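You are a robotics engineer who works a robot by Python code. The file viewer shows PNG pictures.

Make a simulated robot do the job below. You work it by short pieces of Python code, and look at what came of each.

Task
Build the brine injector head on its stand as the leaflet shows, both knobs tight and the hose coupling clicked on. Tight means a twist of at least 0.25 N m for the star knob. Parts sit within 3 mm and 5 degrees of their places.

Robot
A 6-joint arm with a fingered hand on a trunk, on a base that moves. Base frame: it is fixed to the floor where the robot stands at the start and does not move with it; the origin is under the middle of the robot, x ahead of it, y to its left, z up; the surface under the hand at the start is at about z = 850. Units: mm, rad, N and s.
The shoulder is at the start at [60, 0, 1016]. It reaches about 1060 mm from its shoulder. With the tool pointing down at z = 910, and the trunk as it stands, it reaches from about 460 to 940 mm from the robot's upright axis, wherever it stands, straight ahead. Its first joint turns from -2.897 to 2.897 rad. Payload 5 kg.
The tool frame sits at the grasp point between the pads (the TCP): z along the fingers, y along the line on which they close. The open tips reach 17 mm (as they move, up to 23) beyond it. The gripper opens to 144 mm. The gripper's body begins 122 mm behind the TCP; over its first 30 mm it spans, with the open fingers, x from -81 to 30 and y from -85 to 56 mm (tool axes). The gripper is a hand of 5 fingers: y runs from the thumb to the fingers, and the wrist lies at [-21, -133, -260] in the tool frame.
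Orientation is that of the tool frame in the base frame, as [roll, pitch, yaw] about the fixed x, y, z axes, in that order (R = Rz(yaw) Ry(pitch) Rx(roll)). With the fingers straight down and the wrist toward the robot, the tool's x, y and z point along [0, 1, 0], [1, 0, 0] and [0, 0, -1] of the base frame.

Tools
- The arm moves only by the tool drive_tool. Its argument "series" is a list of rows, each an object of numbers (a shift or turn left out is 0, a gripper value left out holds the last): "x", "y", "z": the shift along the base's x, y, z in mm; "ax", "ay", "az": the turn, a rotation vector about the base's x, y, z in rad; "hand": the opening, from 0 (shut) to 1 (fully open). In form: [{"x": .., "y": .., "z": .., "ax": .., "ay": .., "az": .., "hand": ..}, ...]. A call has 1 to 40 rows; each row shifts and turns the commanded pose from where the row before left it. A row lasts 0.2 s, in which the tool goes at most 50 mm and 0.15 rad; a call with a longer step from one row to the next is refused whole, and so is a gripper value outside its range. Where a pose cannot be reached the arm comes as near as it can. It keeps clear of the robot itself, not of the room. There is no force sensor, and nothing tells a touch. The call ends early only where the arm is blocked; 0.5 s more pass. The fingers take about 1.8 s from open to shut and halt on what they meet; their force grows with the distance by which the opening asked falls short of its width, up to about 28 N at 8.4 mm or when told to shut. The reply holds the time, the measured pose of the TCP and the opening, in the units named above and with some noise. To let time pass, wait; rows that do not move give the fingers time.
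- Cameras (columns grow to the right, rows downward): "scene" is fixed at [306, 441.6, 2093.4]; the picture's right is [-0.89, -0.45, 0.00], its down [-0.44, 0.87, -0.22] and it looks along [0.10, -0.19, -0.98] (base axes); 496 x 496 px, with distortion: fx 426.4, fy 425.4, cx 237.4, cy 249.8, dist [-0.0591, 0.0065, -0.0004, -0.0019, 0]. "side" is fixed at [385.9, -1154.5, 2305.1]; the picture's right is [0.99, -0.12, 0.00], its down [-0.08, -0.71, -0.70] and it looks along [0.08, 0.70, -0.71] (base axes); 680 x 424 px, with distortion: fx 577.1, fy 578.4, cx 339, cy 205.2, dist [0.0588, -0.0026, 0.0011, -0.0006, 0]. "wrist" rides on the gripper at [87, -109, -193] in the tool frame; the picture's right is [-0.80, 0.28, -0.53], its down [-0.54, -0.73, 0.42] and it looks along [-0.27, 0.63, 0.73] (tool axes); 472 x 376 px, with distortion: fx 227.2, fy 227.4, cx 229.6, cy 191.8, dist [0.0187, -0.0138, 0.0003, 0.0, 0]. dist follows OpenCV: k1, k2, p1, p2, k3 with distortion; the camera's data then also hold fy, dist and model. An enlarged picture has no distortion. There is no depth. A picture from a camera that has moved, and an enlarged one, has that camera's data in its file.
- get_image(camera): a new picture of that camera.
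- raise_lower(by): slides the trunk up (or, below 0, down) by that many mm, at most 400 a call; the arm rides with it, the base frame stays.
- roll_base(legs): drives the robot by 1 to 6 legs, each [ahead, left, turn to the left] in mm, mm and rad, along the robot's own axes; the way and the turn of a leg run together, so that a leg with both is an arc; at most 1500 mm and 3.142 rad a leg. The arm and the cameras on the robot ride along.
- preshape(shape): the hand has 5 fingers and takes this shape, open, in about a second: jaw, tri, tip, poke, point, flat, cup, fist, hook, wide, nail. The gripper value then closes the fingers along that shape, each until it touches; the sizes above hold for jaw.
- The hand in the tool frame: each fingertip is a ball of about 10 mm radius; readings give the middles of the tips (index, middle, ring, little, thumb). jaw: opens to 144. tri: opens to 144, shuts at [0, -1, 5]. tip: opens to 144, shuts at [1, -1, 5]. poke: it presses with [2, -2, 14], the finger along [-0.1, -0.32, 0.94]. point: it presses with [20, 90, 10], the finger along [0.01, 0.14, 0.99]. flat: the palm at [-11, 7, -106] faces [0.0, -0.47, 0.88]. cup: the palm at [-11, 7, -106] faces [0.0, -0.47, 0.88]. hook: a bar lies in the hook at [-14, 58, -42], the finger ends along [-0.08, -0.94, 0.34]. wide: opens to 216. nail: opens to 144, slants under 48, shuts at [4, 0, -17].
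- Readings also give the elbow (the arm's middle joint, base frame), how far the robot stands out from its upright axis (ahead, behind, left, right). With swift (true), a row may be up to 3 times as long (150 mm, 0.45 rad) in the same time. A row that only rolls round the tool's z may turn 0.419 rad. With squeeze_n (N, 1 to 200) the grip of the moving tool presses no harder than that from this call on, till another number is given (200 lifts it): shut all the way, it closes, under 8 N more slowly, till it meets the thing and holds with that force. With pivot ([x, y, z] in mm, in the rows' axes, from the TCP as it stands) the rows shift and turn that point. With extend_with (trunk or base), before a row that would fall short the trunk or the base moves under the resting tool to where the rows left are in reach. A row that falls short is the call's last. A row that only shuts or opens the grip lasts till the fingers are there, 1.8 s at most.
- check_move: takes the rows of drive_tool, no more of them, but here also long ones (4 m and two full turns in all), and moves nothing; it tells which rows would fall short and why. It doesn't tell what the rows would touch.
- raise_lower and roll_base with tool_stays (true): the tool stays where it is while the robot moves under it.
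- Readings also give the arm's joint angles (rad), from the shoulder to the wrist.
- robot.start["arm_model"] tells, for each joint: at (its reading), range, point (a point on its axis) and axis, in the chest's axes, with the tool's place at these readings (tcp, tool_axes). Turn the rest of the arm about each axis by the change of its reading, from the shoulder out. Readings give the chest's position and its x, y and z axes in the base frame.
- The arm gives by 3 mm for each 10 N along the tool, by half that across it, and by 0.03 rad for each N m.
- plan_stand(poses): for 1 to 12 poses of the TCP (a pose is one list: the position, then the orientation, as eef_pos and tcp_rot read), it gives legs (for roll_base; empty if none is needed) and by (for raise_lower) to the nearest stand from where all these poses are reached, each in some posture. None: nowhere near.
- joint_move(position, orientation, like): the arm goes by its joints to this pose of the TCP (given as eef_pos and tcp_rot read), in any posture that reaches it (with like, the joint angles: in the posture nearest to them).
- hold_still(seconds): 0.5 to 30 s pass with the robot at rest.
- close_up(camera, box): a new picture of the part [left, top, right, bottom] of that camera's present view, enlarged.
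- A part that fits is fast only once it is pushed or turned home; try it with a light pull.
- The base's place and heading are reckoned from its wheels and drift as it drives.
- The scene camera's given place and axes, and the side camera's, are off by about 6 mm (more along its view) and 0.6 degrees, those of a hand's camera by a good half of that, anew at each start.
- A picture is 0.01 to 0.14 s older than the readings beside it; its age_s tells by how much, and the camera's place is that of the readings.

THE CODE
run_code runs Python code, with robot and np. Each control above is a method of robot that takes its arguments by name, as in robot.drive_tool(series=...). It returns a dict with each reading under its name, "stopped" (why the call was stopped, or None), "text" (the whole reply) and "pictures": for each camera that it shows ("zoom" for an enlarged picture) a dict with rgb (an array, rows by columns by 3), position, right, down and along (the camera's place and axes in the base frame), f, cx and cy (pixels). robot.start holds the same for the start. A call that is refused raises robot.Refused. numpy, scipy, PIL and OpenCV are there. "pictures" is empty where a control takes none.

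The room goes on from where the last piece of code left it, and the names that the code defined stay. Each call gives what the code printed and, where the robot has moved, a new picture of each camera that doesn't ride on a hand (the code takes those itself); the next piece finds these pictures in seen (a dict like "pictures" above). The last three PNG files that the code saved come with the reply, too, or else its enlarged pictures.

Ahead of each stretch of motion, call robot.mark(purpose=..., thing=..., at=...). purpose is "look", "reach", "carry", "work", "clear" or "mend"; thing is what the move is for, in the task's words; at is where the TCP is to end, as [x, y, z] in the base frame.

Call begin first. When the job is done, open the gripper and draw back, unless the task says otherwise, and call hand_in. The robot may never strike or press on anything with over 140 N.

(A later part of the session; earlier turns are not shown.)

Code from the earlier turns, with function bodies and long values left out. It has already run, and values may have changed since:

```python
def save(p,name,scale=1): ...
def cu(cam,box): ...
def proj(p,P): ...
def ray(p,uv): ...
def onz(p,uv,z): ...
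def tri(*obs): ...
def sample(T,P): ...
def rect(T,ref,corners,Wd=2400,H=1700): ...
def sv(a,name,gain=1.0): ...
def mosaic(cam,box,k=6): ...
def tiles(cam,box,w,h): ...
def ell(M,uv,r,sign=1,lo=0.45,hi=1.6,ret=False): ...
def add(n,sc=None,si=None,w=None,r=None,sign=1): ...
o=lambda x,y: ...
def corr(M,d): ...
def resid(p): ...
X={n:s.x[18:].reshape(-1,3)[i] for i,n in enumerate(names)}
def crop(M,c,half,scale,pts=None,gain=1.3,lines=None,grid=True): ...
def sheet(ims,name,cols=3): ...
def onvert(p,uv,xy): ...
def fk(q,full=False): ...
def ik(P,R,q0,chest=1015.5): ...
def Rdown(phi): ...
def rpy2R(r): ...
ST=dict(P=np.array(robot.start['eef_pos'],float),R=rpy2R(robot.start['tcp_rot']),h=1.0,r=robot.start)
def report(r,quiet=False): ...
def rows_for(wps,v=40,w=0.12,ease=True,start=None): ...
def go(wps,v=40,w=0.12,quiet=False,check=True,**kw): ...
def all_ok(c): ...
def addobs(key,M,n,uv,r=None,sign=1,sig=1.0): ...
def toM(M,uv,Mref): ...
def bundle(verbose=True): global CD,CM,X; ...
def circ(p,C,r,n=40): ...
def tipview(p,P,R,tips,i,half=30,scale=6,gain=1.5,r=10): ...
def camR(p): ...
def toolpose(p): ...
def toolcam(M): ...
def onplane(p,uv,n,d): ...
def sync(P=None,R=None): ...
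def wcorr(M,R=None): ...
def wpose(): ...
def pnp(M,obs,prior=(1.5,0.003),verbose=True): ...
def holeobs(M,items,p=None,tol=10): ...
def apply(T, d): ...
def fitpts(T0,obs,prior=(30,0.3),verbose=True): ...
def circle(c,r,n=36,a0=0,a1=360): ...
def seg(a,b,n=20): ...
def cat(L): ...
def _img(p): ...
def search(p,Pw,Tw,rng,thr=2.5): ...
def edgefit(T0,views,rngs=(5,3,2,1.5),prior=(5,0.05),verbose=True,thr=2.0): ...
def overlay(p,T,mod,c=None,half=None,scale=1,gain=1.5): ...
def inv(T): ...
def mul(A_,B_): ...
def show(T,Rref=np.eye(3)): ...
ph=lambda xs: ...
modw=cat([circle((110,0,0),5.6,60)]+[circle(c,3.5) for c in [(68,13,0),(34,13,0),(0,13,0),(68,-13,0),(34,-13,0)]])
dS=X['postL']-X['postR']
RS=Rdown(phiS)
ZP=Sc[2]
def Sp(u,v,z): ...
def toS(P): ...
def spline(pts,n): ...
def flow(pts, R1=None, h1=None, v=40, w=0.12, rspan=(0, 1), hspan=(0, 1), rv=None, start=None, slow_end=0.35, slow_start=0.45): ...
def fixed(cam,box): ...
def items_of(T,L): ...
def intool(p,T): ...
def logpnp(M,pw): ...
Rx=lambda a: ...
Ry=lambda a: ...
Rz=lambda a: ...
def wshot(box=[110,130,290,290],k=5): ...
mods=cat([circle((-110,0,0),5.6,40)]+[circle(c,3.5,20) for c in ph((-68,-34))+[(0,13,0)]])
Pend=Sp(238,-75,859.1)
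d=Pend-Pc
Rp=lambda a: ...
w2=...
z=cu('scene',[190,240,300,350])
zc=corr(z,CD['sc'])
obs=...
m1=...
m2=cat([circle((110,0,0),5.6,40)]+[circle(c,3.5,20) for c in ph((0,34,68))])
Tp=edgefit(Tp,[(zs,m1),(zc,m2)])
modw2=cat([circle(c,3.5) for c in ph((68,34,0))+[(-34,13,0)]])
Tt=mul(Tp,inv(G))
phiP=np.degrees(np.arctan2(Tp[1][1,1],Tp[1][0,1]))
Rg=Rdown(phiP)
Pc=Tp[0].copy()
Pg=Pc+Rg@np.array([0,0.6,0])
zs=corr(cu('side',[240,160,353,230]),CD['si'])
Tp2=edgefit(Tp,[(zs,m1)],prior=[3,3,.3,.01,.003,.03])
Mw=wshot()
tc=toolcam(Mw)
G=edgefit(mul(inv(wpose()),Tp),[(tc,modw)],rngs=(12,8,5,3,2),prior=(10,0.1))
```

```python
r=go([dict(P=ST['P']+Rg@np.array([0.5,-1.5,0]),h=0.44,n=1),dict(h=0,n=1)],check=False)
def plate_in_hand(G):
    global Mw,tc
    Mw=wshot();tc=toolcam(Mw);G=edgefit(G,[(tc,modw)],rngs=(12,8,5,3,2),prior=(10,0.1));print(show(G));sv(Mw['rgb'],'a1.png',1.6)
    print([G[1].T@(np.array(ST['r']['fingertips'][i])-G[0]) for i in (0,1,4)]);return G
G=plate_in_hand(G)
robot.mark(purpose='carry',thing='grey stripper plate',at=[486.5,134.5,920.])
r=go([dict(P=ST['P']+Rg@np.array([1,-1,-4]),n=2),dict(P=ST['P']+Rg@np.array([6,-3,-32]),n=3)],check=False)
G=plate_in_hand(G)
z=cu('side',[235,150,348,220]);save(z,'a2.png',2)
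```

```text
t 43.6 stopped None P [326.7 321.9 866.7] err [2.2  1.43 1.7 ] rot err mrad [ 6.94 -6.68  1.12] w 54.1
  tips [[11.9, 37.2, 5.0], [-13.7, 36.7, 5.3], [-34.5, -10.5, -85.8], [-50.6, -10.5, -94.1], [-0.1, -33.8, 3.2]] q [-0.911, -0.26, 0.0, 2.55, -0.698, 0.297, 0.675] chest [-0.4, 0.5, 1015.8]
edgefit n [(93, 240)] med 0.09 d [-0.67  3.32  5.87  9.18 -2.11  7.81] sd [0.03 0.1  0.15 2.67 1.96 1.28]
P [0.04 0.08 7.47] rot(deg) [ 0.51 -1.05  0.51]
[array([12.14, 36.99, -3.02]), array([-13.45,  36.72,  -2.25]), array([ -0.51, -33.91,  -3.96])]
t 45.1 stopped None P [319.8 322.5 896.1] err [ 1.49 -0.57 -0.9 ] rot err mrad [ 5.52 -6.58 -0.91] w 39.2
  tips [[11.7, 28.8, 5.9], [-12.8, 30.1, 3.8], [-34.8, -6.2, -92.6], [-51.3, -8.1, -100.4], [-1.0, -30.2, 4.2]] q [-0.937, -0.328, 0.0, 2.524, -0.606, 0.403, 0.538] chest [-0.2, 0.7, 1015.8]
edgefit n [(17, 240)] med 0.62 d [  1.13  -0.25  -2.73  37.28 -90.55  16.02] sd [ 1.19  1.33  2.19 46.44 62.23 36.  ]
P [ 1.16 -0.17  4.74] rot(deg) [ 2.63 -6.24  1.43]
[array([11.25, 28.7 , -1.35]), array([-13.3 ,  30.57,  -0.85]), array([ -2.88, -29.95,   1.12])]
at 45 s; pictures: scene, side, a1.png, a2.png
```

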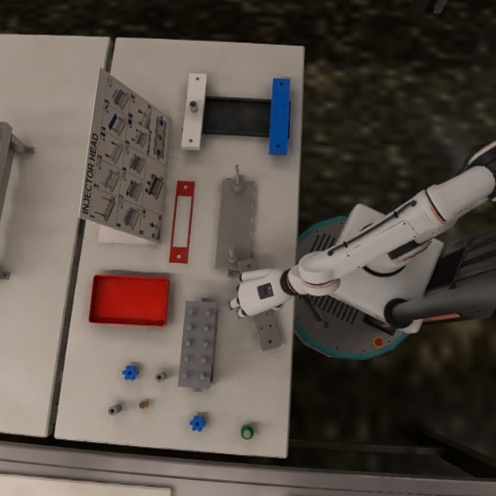

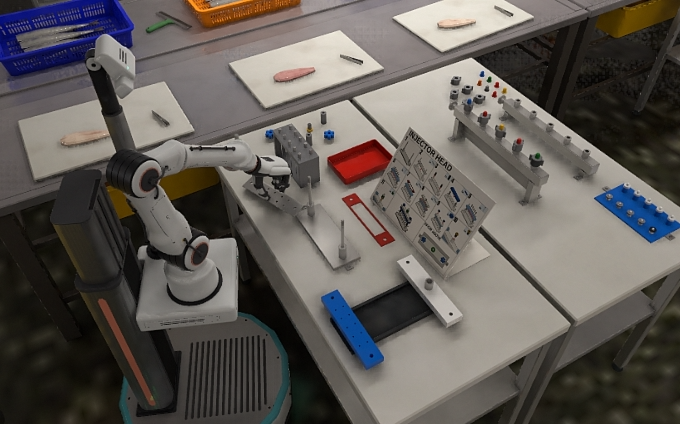

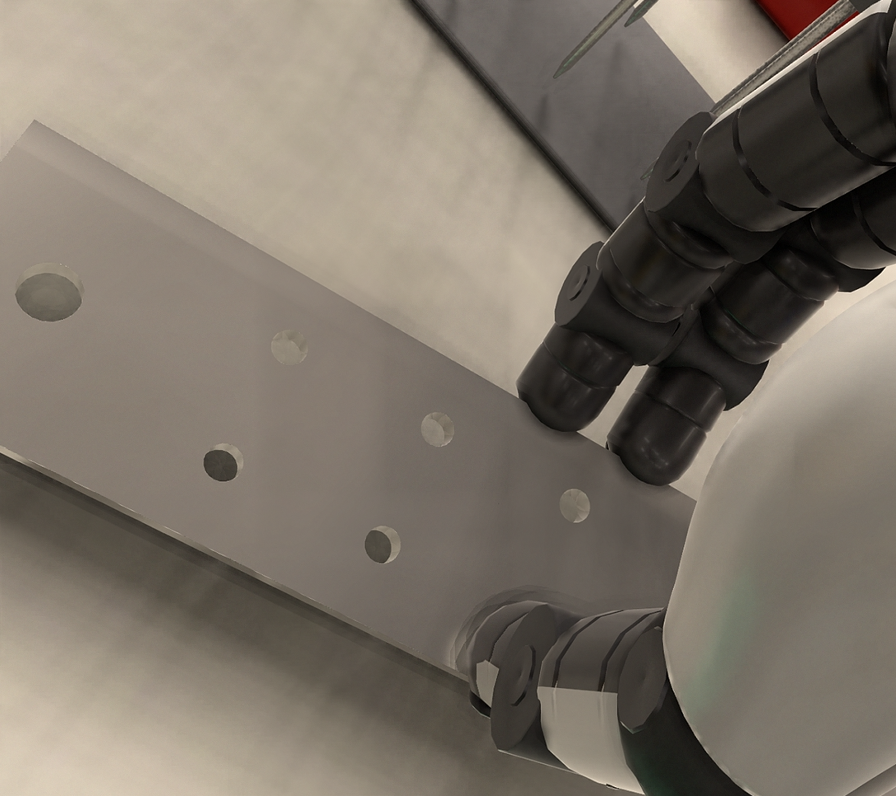

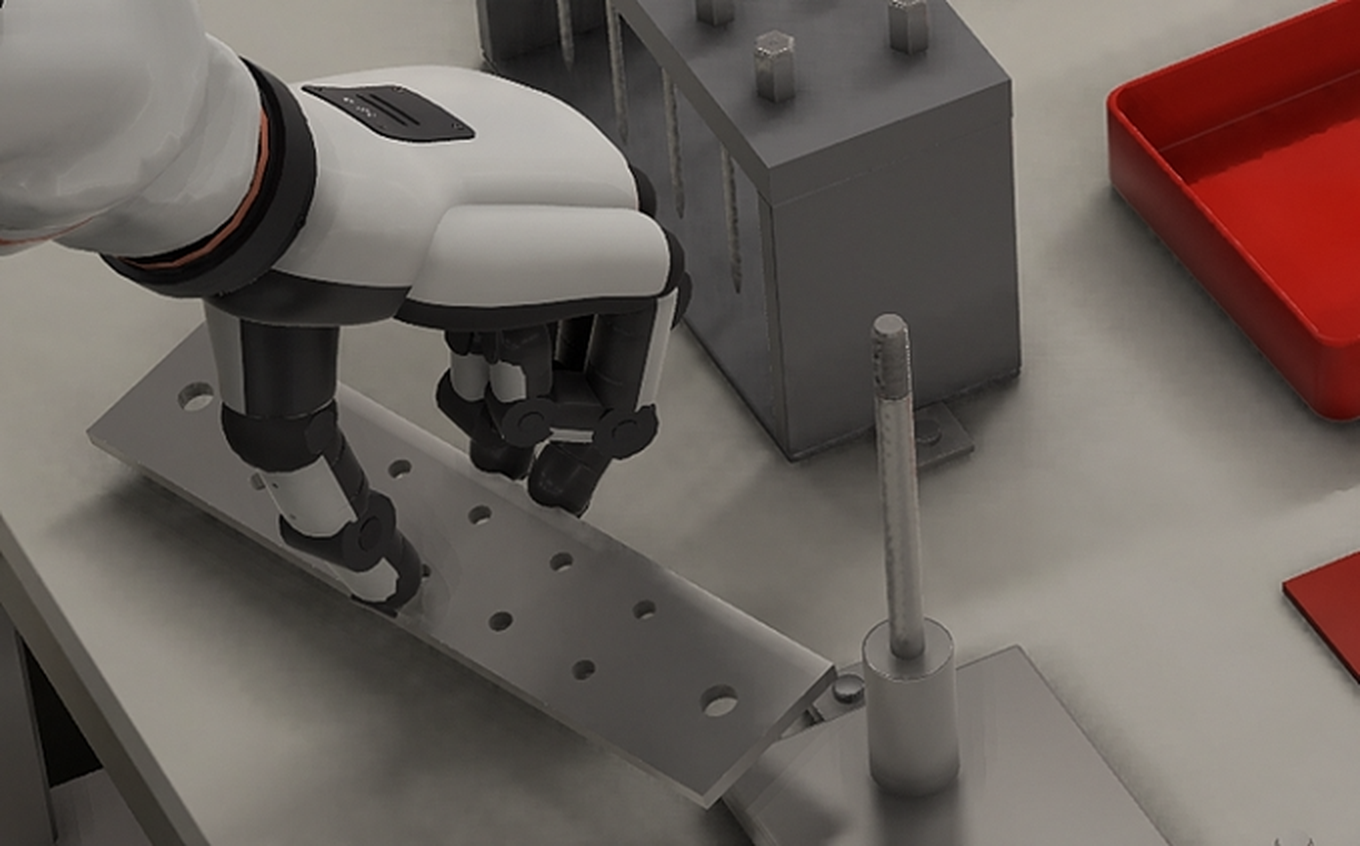

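```python
obs=[(tc,(110,0,0),(49,292)),(tc,(68,13,0),(290,347)),(tc,(34,13,0),(437,429)),(tc,(0,13,0),(575,505)),(tc,(68,-13,0),(223,462)),(tc,(34,-13,0),(383,544)),(tc,(130,28,0),(35,120))]
G=fitpts((np.array([0,0,6.]),Rx(-15)),obs);print(show(G))
G=edgefit(G,[(tc,modw)],rngs=(3,2,1.5));print(show(G))
print([G[1].T@(np.array(ST['r']['fingertips'][i])-G[0]) for i in (0,1,4)])
Tt=wpose();Tp=mul(Tt,G);print(show(Tp,RS));zs=corr(z,CD['si'])
tips=ST['r']['fingertips']
sheet([overlay(zs,Tp,mods,scale=3),tipview(zs,*Tt,tips,4,40,7,2.5),tipview(zs,*Tt,tips,1,40,7,2.5)],'a1.png')
```

```text
fitpts res 0.75 0.38
P [-0.65 -7.22  6.86] rot(deg) [-10.13  -2.16  -1.62]
edgefit n [(206, 240)] med 0.44 d [ 0.05  0.02  0.13 -5.46  5.28 -2.24] sd [0.02 0.09 0.15 5.62 2.34 1.26]
P [-0.61 -7.2   6.99] rot(deg) [-10.45  -1.85  -1.71]
[array([11.29, 35.99,  5.12]), array([-13.29,  36.84,   4.01]), array([  0.12, -22.12,  -6.91])]
P [314.05 318.18 888.94] rot(deg) [-11.5   -2.23 -19.73]
at 45 s; pictures: a1.png
```

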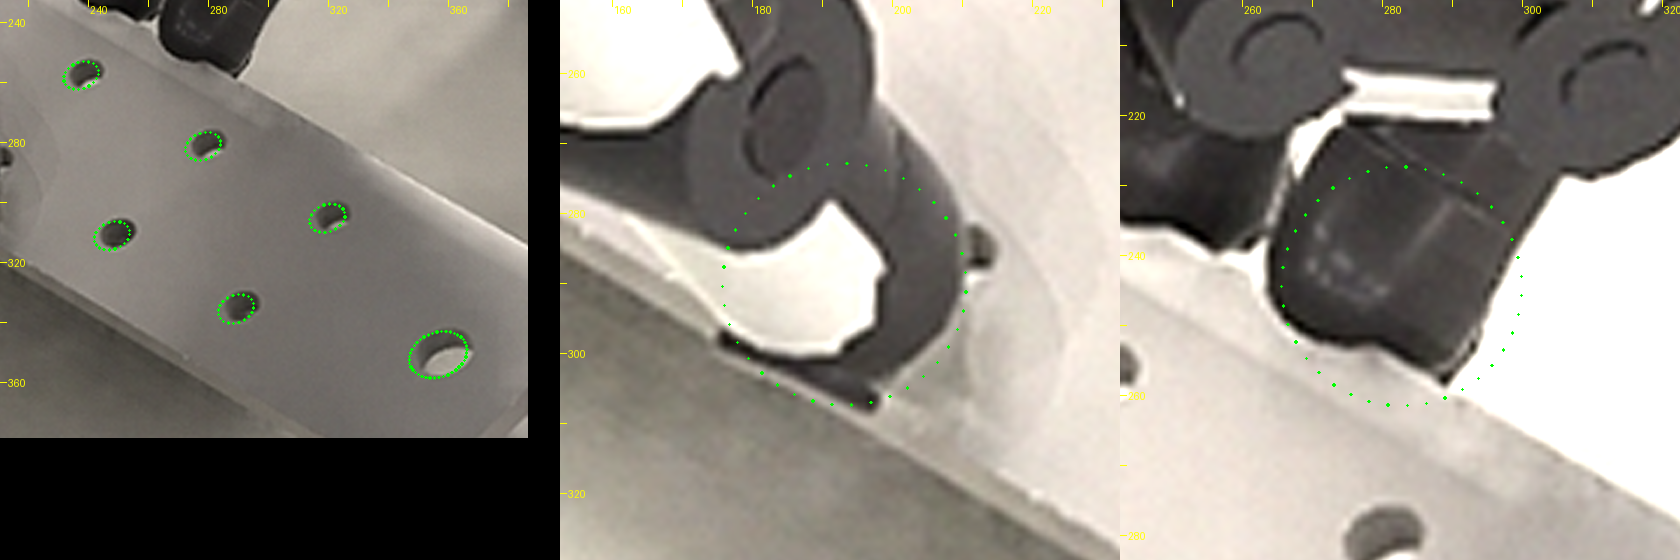

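```python
Tlev=mul((Tp[0]+[0,0,-2],Rdown(phiP+1.5)),inv(G));print(show(Tlev,RS))
sync(*Tt)
r=go([dict(P=Tlev[0],R=Tlev[1],n=3)])
G=plate_in_hand(G)
r=robot.hold_still(seconds=3);report(r)
G=plate_in_hand(G)
z=cu('side',[235,150,348,220]);save(z,'a2.png',2)
```

```text
P [320.13 323.92 892.52] rot(deg) [ 10.66   0.07 -17.65]
check: every row is in reach
fingertips at the last pose, as now bent (base frame): [[334.0, 350.0, 882.0], [351.0, 332.0, 882.0], [354.0, 301.0, 983.0], [365.0, 287.0, 990.0], [299.0, 302.0, 893.0]]
t 46.1 stopped None P [321.  323.2 892.6] err [ 0.87 -0.72  0.08] rot err mrad [-0.66  1.6   1.34] w 36.4
  tips [[12.0, 29.9, 5.3], [-13.6, 29.7, 5.0], [-34.8, -6.2, -92.6], [-51.3, -8.1, -100.4], [-0.1, -29.4, 3.8]] q [-0.846, -0.206, 0.0, 2.374, -0.227, 0.595, 0.052] chest [-0.1, 0.8, 1015.8]
edgefit n [(169, 240)] med 0.5 d [  0.54   0.85   0.13  49.26 -62.13  39.74] sd [0.04 0.09 0.18 6.49 2.29 1.58]
P [-0.06 -6.35  7.12] rot(deg) [-7.54 -5.56  0.19]
[array([12.18, 36.21,  1.78]), array([-13.33,  35.98,   3.94]), array([ -0.58, -22.42,  -6.29])]
t 49.1 stopped None P [320.9 323.3 892.2] err [ 0.77 -0.62 -0.32] rot err mrad [ 0.63  0.07 -0.72] w 36.4
  tips [[12.0, 29.9, 5.3], [-13.6, 29.7, 5.0], [-34.8, -6.2, -92.6], [-51.3, -8.1, -100.4], [-0.1, -29.4, 3.8]] q [-0.848, -0.206, 0.0, 2.375, -0.229, 0.593, 0.058] chest [0.0, 0.9, 1015.8]
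edgefit n [(169, 240)] med 0.48 d [ 0.03 -0.04 -0.07  2.73  2.8   0.14] sd [0.04 0.09 0.17 6.26 2.28 1.69]
P [-0.03 -6.39  7.05] rot(deg) [-7.38 -5.41  0.2 ]
[array([12.16, 36.24,  1.79]), array([-13.36,  36.02,   3.88]), array([ -0.59, -22.41,  -6.15])]
at 49 s; pictures: scene, side, a1.png, a2.png
```

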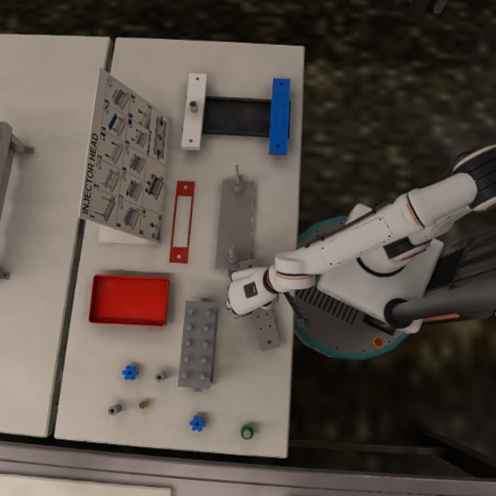

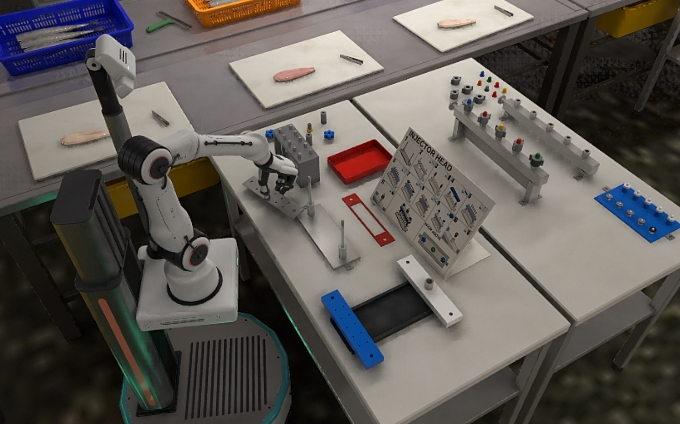

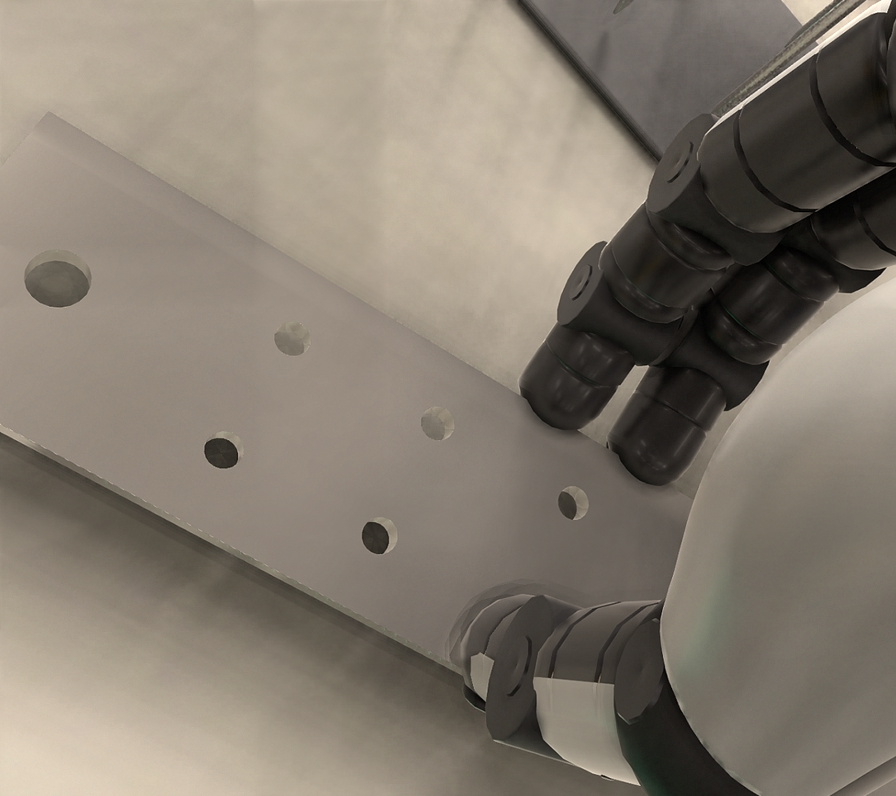

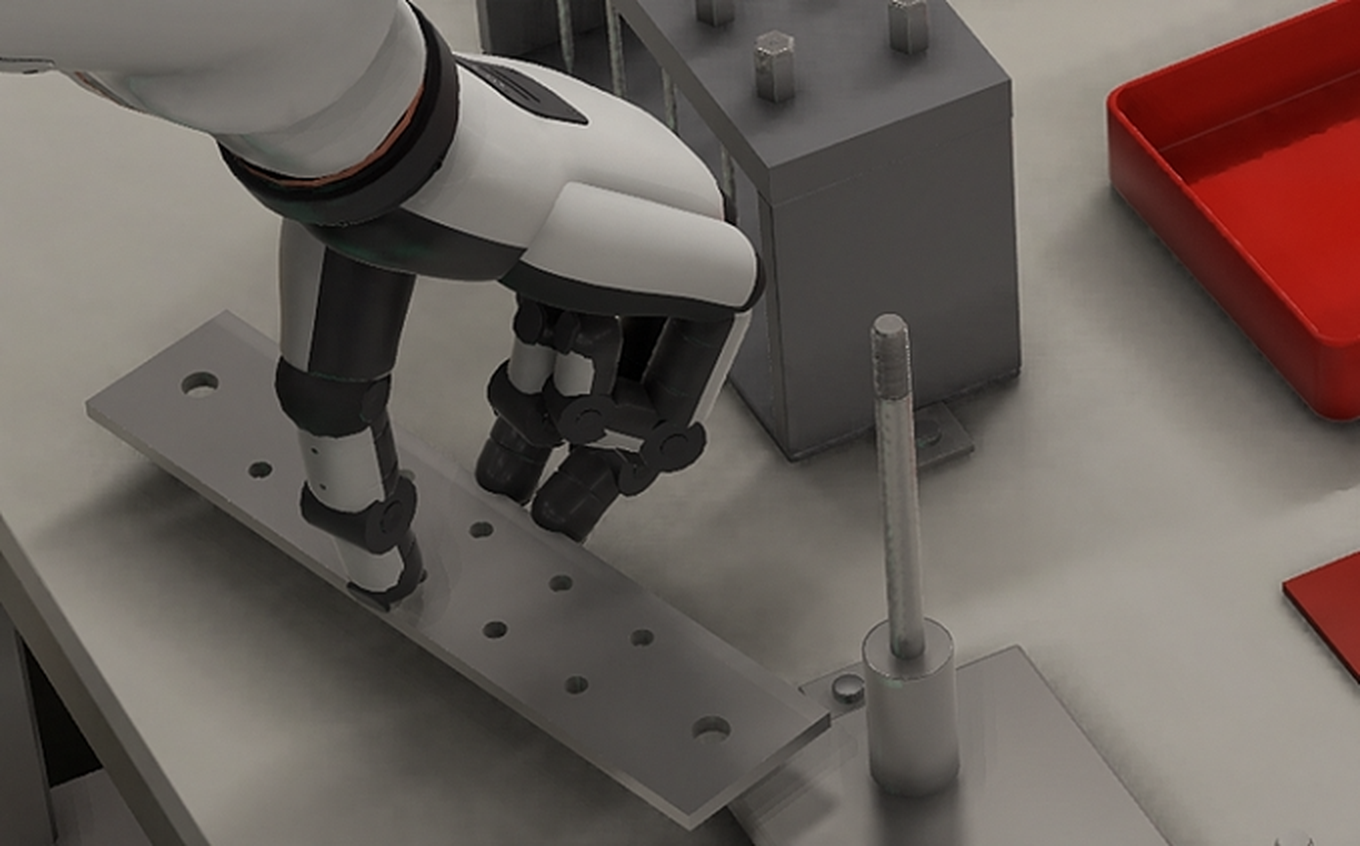

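```python
zs=corr(z,CD['si']);zc=corr(cu('scene',[222,278,304,360]),CD['sc'])
obs=[(zs,(-110,0,0),(711/2,728/2)),(zs,(110,0,0),(200/2,383/2)),(zs,(-68,13,0),(642/2,637/2)),(zs,(-68,-13,0),(576/2,684/2)),(zs,(-34,13,0),(560/2,583/2)),(zs,(-34,-13,0),(495/2,629/2)),(zs,(68,-13,0),(260/2,469/2))]
Tt=wpose();pw=wcorr(Mw)
obw=[((110,0,0),(58,278)),((68,13,0),(292,338)),((34,13,0),(437,423)),((0,13,0),(573,502)),((68,-13,0),(224,450)),((34,-13,0),(379,536)),((130,28,0),(49,112))]
G=fitpts(G,[(tc,m,u) for m,u in obw]);print(show(G))
G=edgefit(G,[(tc,modw)],rngs=(2,1.5),thr=1.0);print(show(G))
Tp=fitpts(mul(Tt,G),obs+[(pw,m,u) for m,u in obw]);print(show(Tp,RS),show(mul(Tt,G),RS))
print([G[1].T@(np.array(ST['r']['fingertips'][i])-G[0]) for i in (0,1,4)])
for c in [(-130,28,6),(-130,-28,6),(130,28,6),(130,-28,6)]: print(toS(Tp[0]+Tp[1]@np.array(c)))
edge=cat([seg((-40,-28,0),(40,-28,0),30),seg((-40,-28,6),(40,-28,6),30),seg((-40,28,0),(40,28,0),30)])
sheet([overlay(zs,Tp,edge,c=(192,295),half=40,scale=9,gain=2),overlay(zs,Tp,edge,c=(270,255),half=40,scale=9,gain=2),overlay(tc,G,edge,c=(490,680),half=60,scale=6,gain=2)],'a1.png',2)
```

```text
fitpts res 1.0 0.44
P [-0.05 -6.33  7.84] rot(deg) [-10.37  -3.07   0.16]
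edgefit n [(232, 240)] med 0.37 d [ 0.01 -0.11 -0.13 -6.83  8.2  -3.29] sd [0.03 0.08 0.14 4.55 2.02 1.16]
P [-0.04 -6.44  7.71] rot(deg) [-10.76  -2.59   0.02]
fitpts res 1.09 0.43
P [314.69 318.06 886.04] rot(deg) [  0.45  -1.38 -17.81] P [314.64 318.03 886.05] rot(deg) [ -0.43  -0.9  -17.86]
[array([12.09, 36.2 ,  3.87]), array([-13.5 ,  35.96,   4.69]), array([ -0.34, -21.83,  -8.12])]
[120.41 -20.98 882.65]
[103.29 -74.3  883.29]
[ 367.88 -100.51  876.79]
[ 350.76 -153.83  877.43]
at 49 s; pictures: a1.png
```

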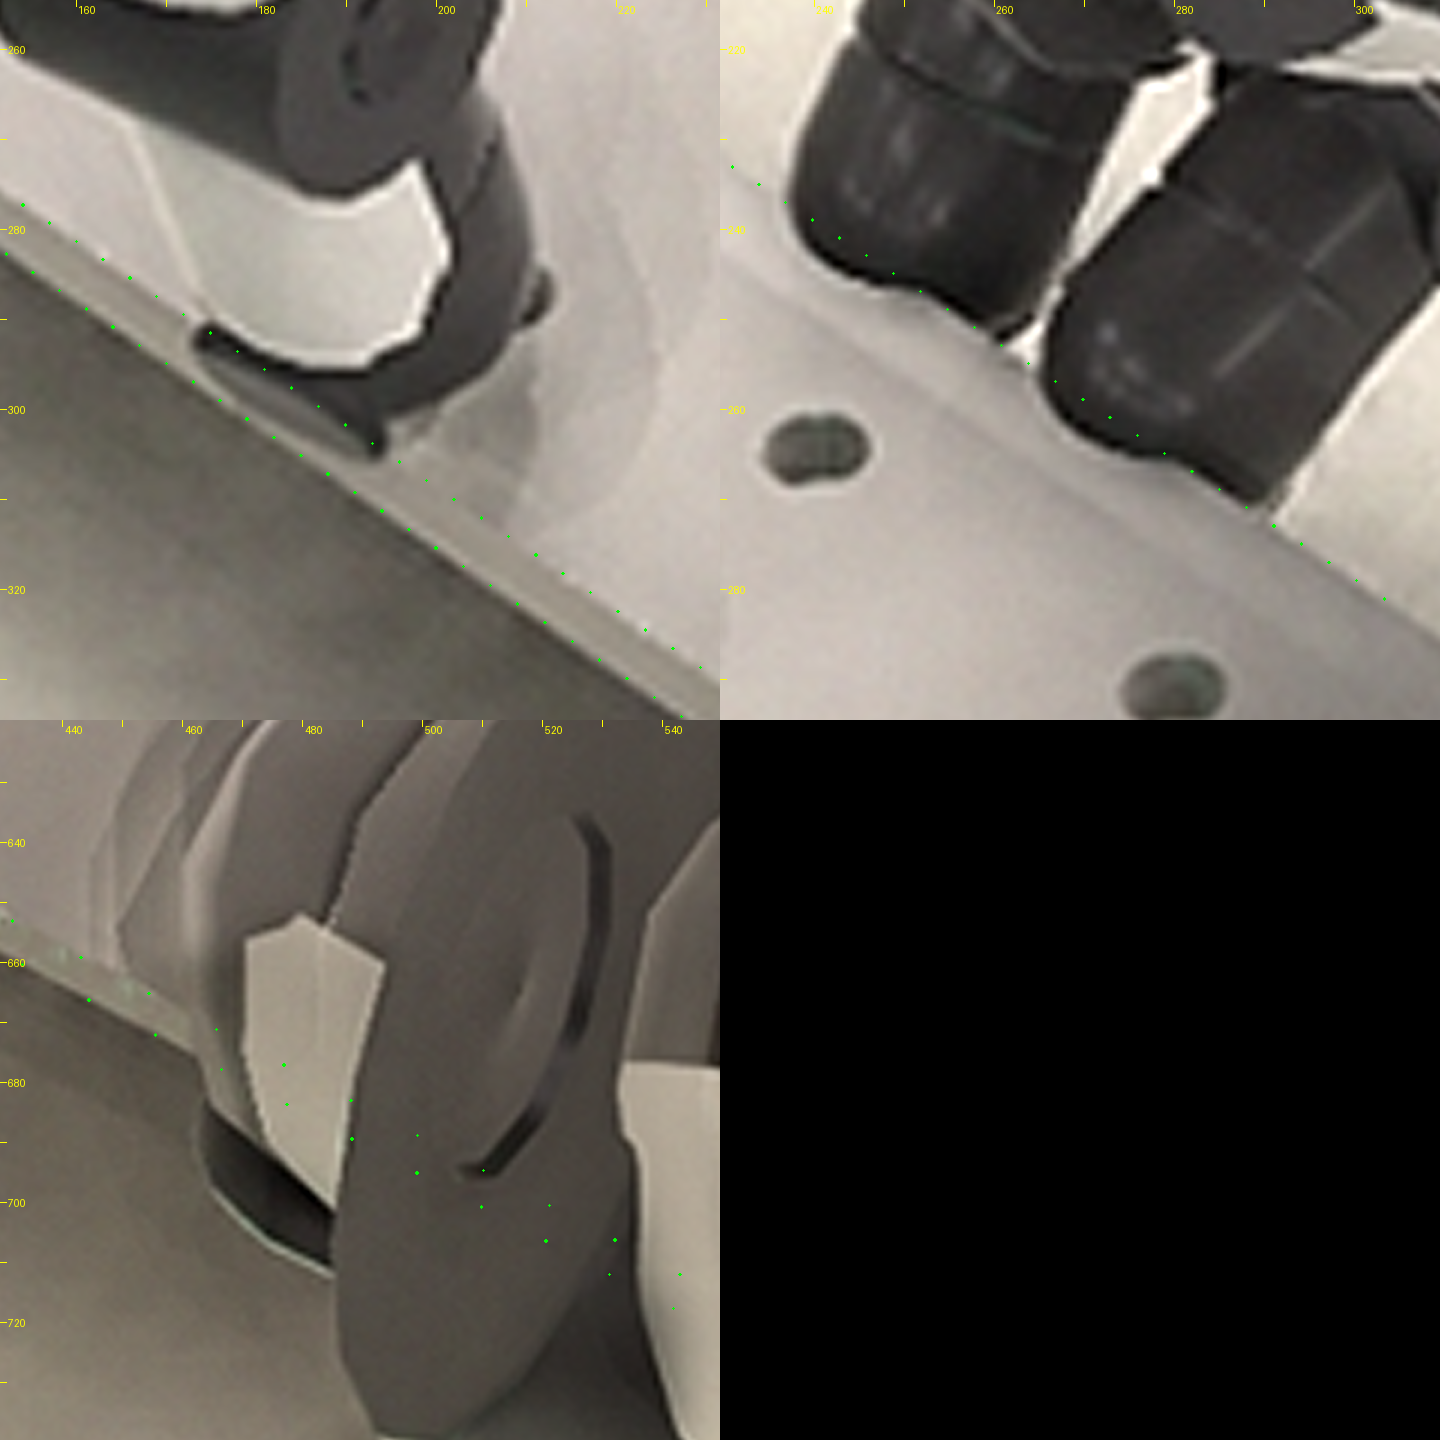

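```python
Gprev=G
def plate_in_hand(G,rngs=(5,3,2,1.5)):
    global Mw,tc
    Mw=wshot();tc=toolcam(Mw);G=edgefit(G,[(tc,modw)],rngs=rngs,prior=(3,0.02),thr=1.0);print(show(G));overlay(tc,G,modw,c=(400,420),half=(400,330),scale=1.3).save('a1.png')
    print([G[1].T@(np.array(ST['r']['fingertips'][i])-G[0]) for i in (0,1,4)]);return G
r=go([dict(P=ST['P']+[0,0,70],v=16)])
G=plate_in_hand(G)
```

```text
check: every row is in reach
fingertips at the last pose, as now bent (base frame): [[335.0, 351.0, 952.0], [351.0, 332.0, 951.0], [354.0, 301.0, 1053.0], [365.0, 287.0, 1060.0], [299.0, 304.0, 963.0]]
t 50.9 stopped None P [322.7 322.9 960.4] err [ 2.57 -1.02 -2.12] rot err mrad [-2.48  5.3  -0.54] w 36.2
  tips [[12.4, 29.7, 6.3], [-12.3, 30.6, 5.1], [-34.8, -6.2, -92.6], [-51.3, -8.1, -100.4], [-0.1, -29.4, 3.8]] q [-0.843, -0.293, 0.0, 2.267, -0.269, 0.827, -0.037] chest [0.0, 0.9, 1015.8]
edgefit n [(229, 240)] med 0.37 d [ -0.12   0.29   0.31  10.06  18.09 -22.05] sd [0.02 0.08 0.15 4.28 2.29 1.17]
P [-0.16 -6.15  8.02] rot(deg) [-10.21  -1.44  -1.15]
[array([11.87, 35.85,  4.38]), array([-12.87,  36.4 ,   3.93]), array([  0.36, -22.13,  -8.28])]
at 51 s; pictures: scene, side, a1.png
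```

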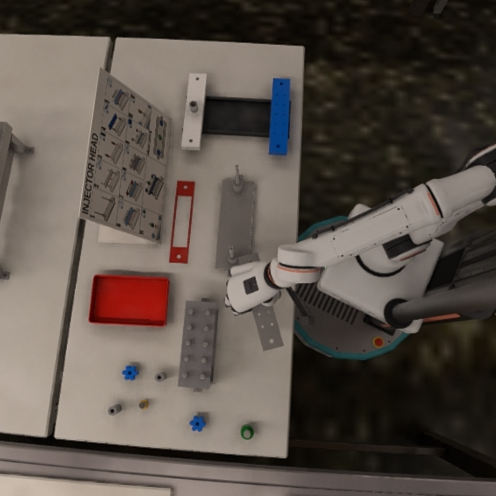

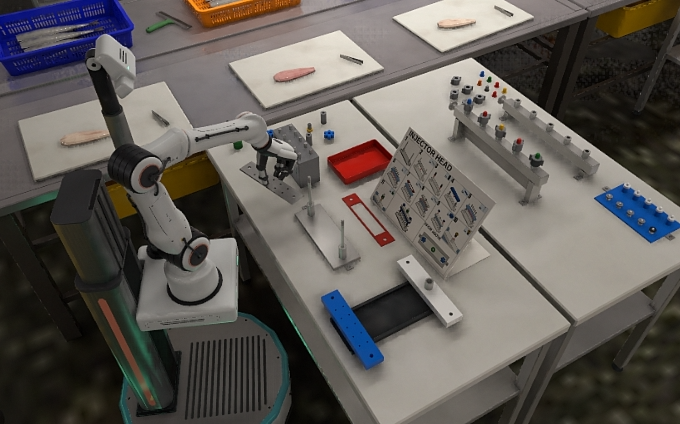

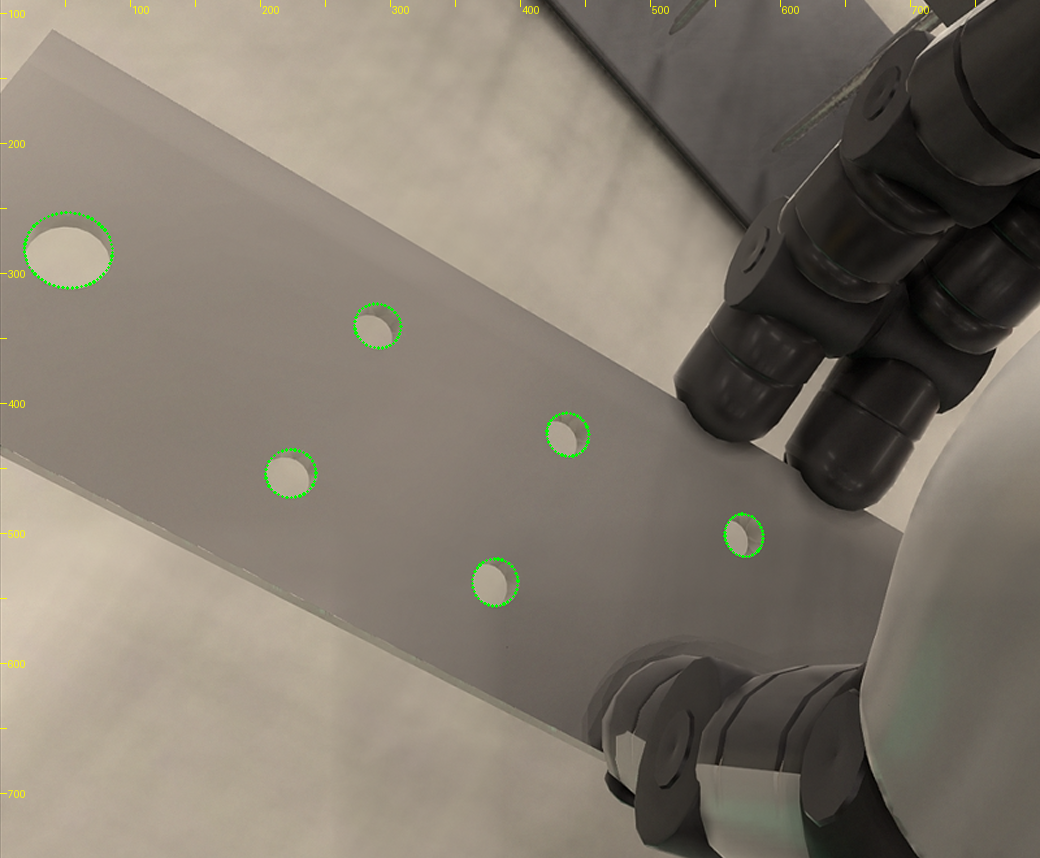

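```python
Tg=mul((Sp(0,0,ZP+6+7),RS),inv(G));print(show(Tg,RS))
P0=ST['P']
wps=flow([P0+[0,0,75],P0+[12,-15,113],Tg[0]+[-25,30,14],Tg[0]],Tg[1],v=24,w=0.06,rspan=(0.25,0.9))
for w_ in wps:
    T_=mul((w_['P'],w_['R']),G);print(toS(T_[0]+T_[1]@[-130,28,6]),end='')
r=go(wps)
G=plate_in_hand(G)
z=cu('side',[285,160,398,230]);save(z,'a2.png',2)
z2=cu('scene',[195,160,305,270]);save(z2,'a3.png',2)
```

```text
P [ 493.34  137.14 1056.73] rot(deg) [10.21  1.44  1.15]
[122.78 -18.84 959.3 ][122.26 -18.69 982.65][ 120.88  -18.3  1005.95][ 117.79  -17.42 1029.07][ 106.08  -17.21 1049.  ][  83.36  -13.59 1056.08][  59.89   -9.48 1058.86][  36.45   -5.31 1059.94][  13.16   -1.15 1060.06][  -9.99    2.98 1059.56][ -32.99    6.98 1058.63][ -55.87   10.82 1057.15][ -78.59   14.46 1054.93][-101.02   18.38 1051.61][-122.58   25.66 1046.43][-130.     28.   1043.93]check: every row is in reach
fingertips at the last pose, as now bent (base frame): [[516.0, 158.0, 1045.0], [526.0, 136.0, 1045.0], [518.0, 105.0, 1147.0], [524.0, 89.0, 1154.0], [467.0, 125.0, 1057.0]]
t 55.2 stopped None P [ 493.6  137.7 1055.6] err [ 0.26  0.56 -1.13] rot err mrad [-1.43  5.97  0.85] w 35.3
  tips [[12.4, 29.7, 6.3], [-12.3, 30.6, 5.1], [-34.8, -6.2, -92.6], [-51.3, -8.1, -100.4], [1.4, -28.5, 5.1]] q [-0.215, -0.215, 0.0, 1.963, -0.183, 1.103, -0.501] chest [-0.5, 1.1, 1014.8]
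edgefit n [(234, 240)] med 0.28 d [  0.43   0.38   0.56  -1.83 -14.64  10.71] sd [0.02 0.06 0.12 4.29 1.78 0.95]
P [ 0.27 -5.77  8.58] rot(deg) [-10.3   -2.33  -0.61]
[array([11.77, 35.47,  3.63]), array([-12.96,  36.22,   3.58]), array([  1.14, -21.73,  -7.54])]
at 55 s; pictures: scene, side, a1.png, a2.png, a3.png
```

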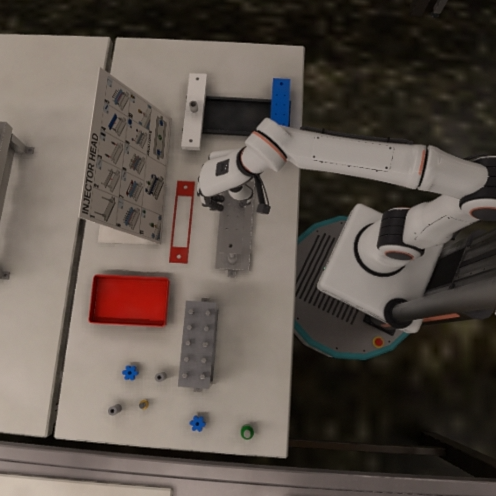

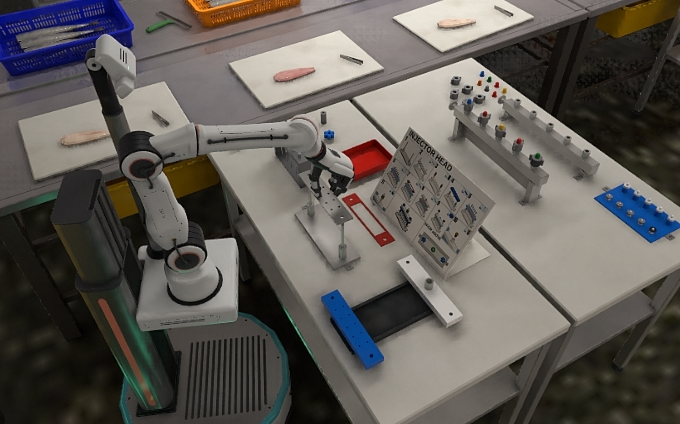

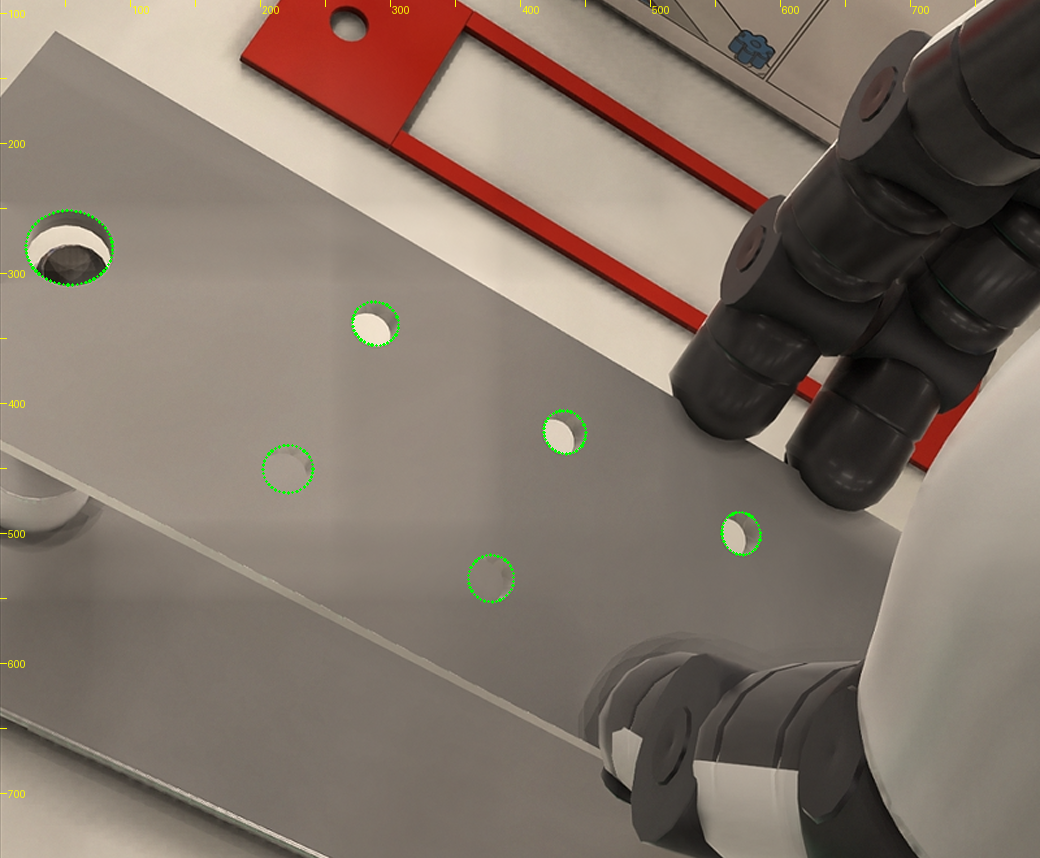

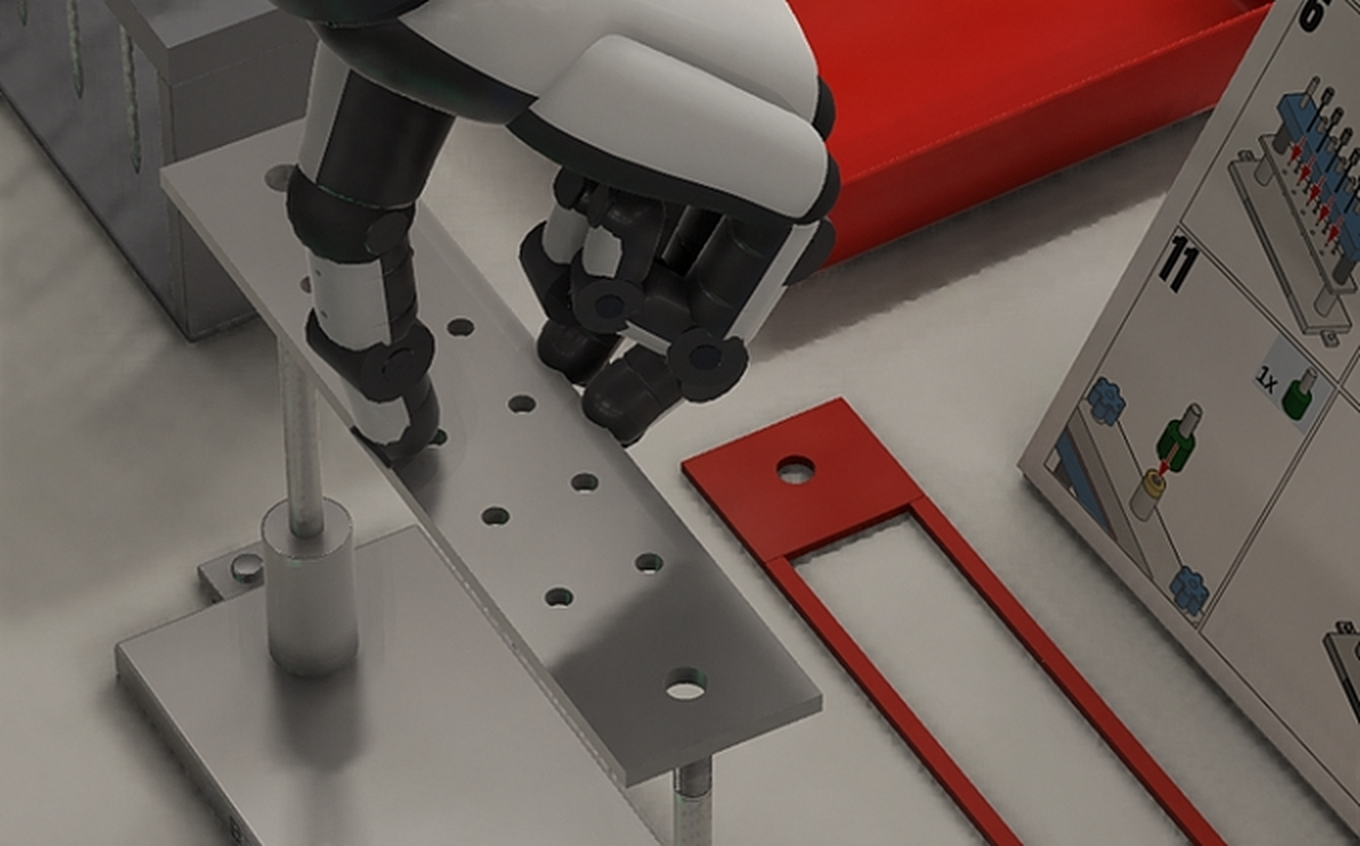

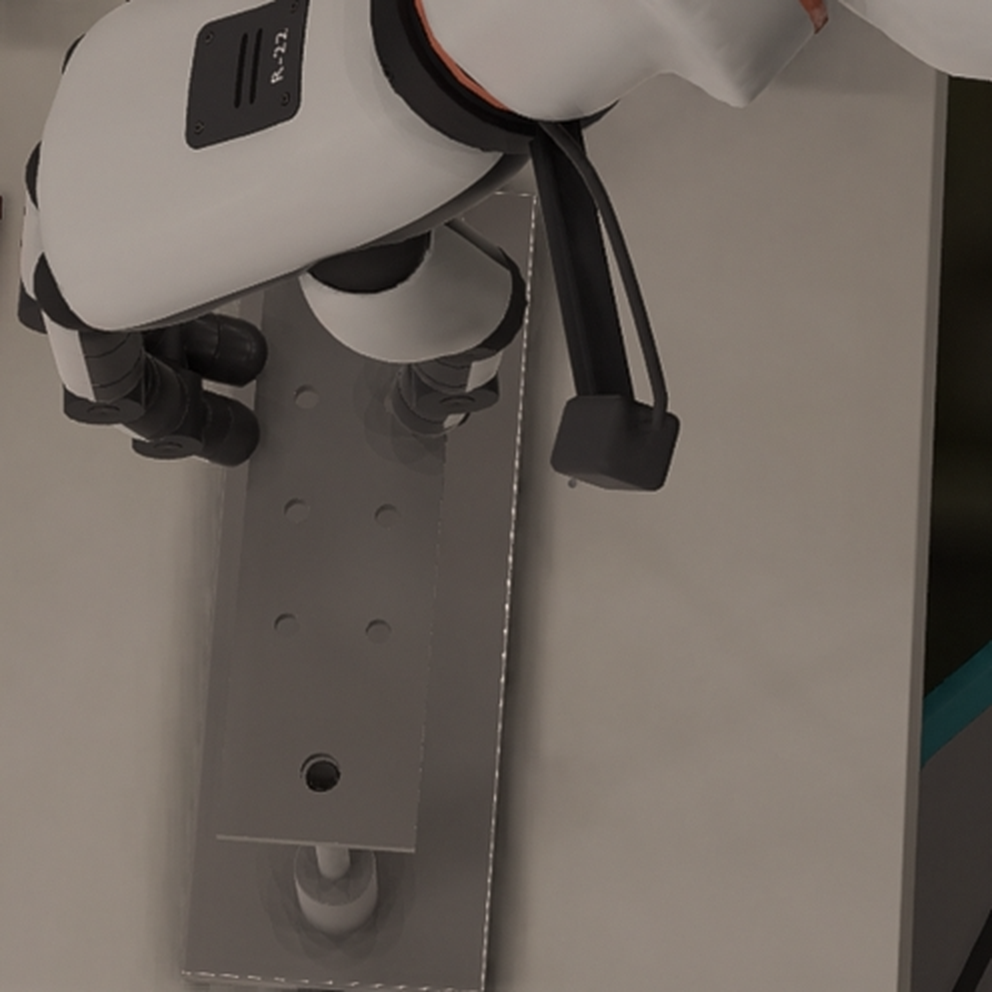

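```python
zs=corr(z,CD['si']);zc=corr(cu('scene',[195,188,277,270]),CD['sc'])
Tt=wpose();Tp=mul(Tt,G);print(show(Tp,RS))
m1=cat([circle((-110,0,0),5.6,50),circle((110,0,0),5.6,20,120,250)]+[circle(c,3.5,24) for c in ph((-68,-34))+[(0,13,0),(34,13,0)]]);m2=cat([circle((110,0,0),5.6,50)]+[circle(c,3.5,24) for c in ph((34,68))+[(0,13,0)]])
Tp=edgefit(Tp,[(zs,m1),(zc,m2)],rngs=(5,3,2,1.5),prior=(2,0.01),thr=1.0);print(show(Tp,RS))
def holes(T,t): 
    for x in (110,-110): print('hole',x,'bottom in S',toS(T[0]+T[1]@np.array([x,0,t]))-[x*np.linalg.norm(dS)/220,0,ZP])
holes(Tp,6);holes(mul(Tt,G),6)
sheet([overlay(zs,Tp,m1,scale=3),overlay(zc,Tp,m2,scale=3)],'a1.png',2)
pw=wcorr(Mw);print(proj(pw,X['postL']),proj(intool(toolcam(Mw),inv(mul(Tp,inv(G)))),X['postL']))
crop(Mw,(55,285),45,8,gain=2).save('a2.png')
```

```text
P [ 484.8   135.03 1048.57] rot(deg) [ 0.35 -0.9   0.3 ]
edgefit n [(203, 214), (163, 170)] med 0.23 d [ 0.47  0.34 -1.02 -8.69  7.72 -5.4 ] sd [0.03 0.04 0.06 1.47 3.65 0.4 ]
P [ 485.26  135.36 1047.56] rot(deg) [ 0.96 -1.19  0.6 ]
hole 110 bottom in S [1.32 0.38 2.33]
hole -110 bottom in S [ 1.06 -1.9   6.93]
hole 110 bottom in S [ 1.24 -0.69  3.91]
hole -110 bottom in S [ 0.95 -1.83  7.39]
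[[ 59.35 297.29]] [[ 57.03 299.37]]
at 55 s; pictures: a1.png, a2.png
```

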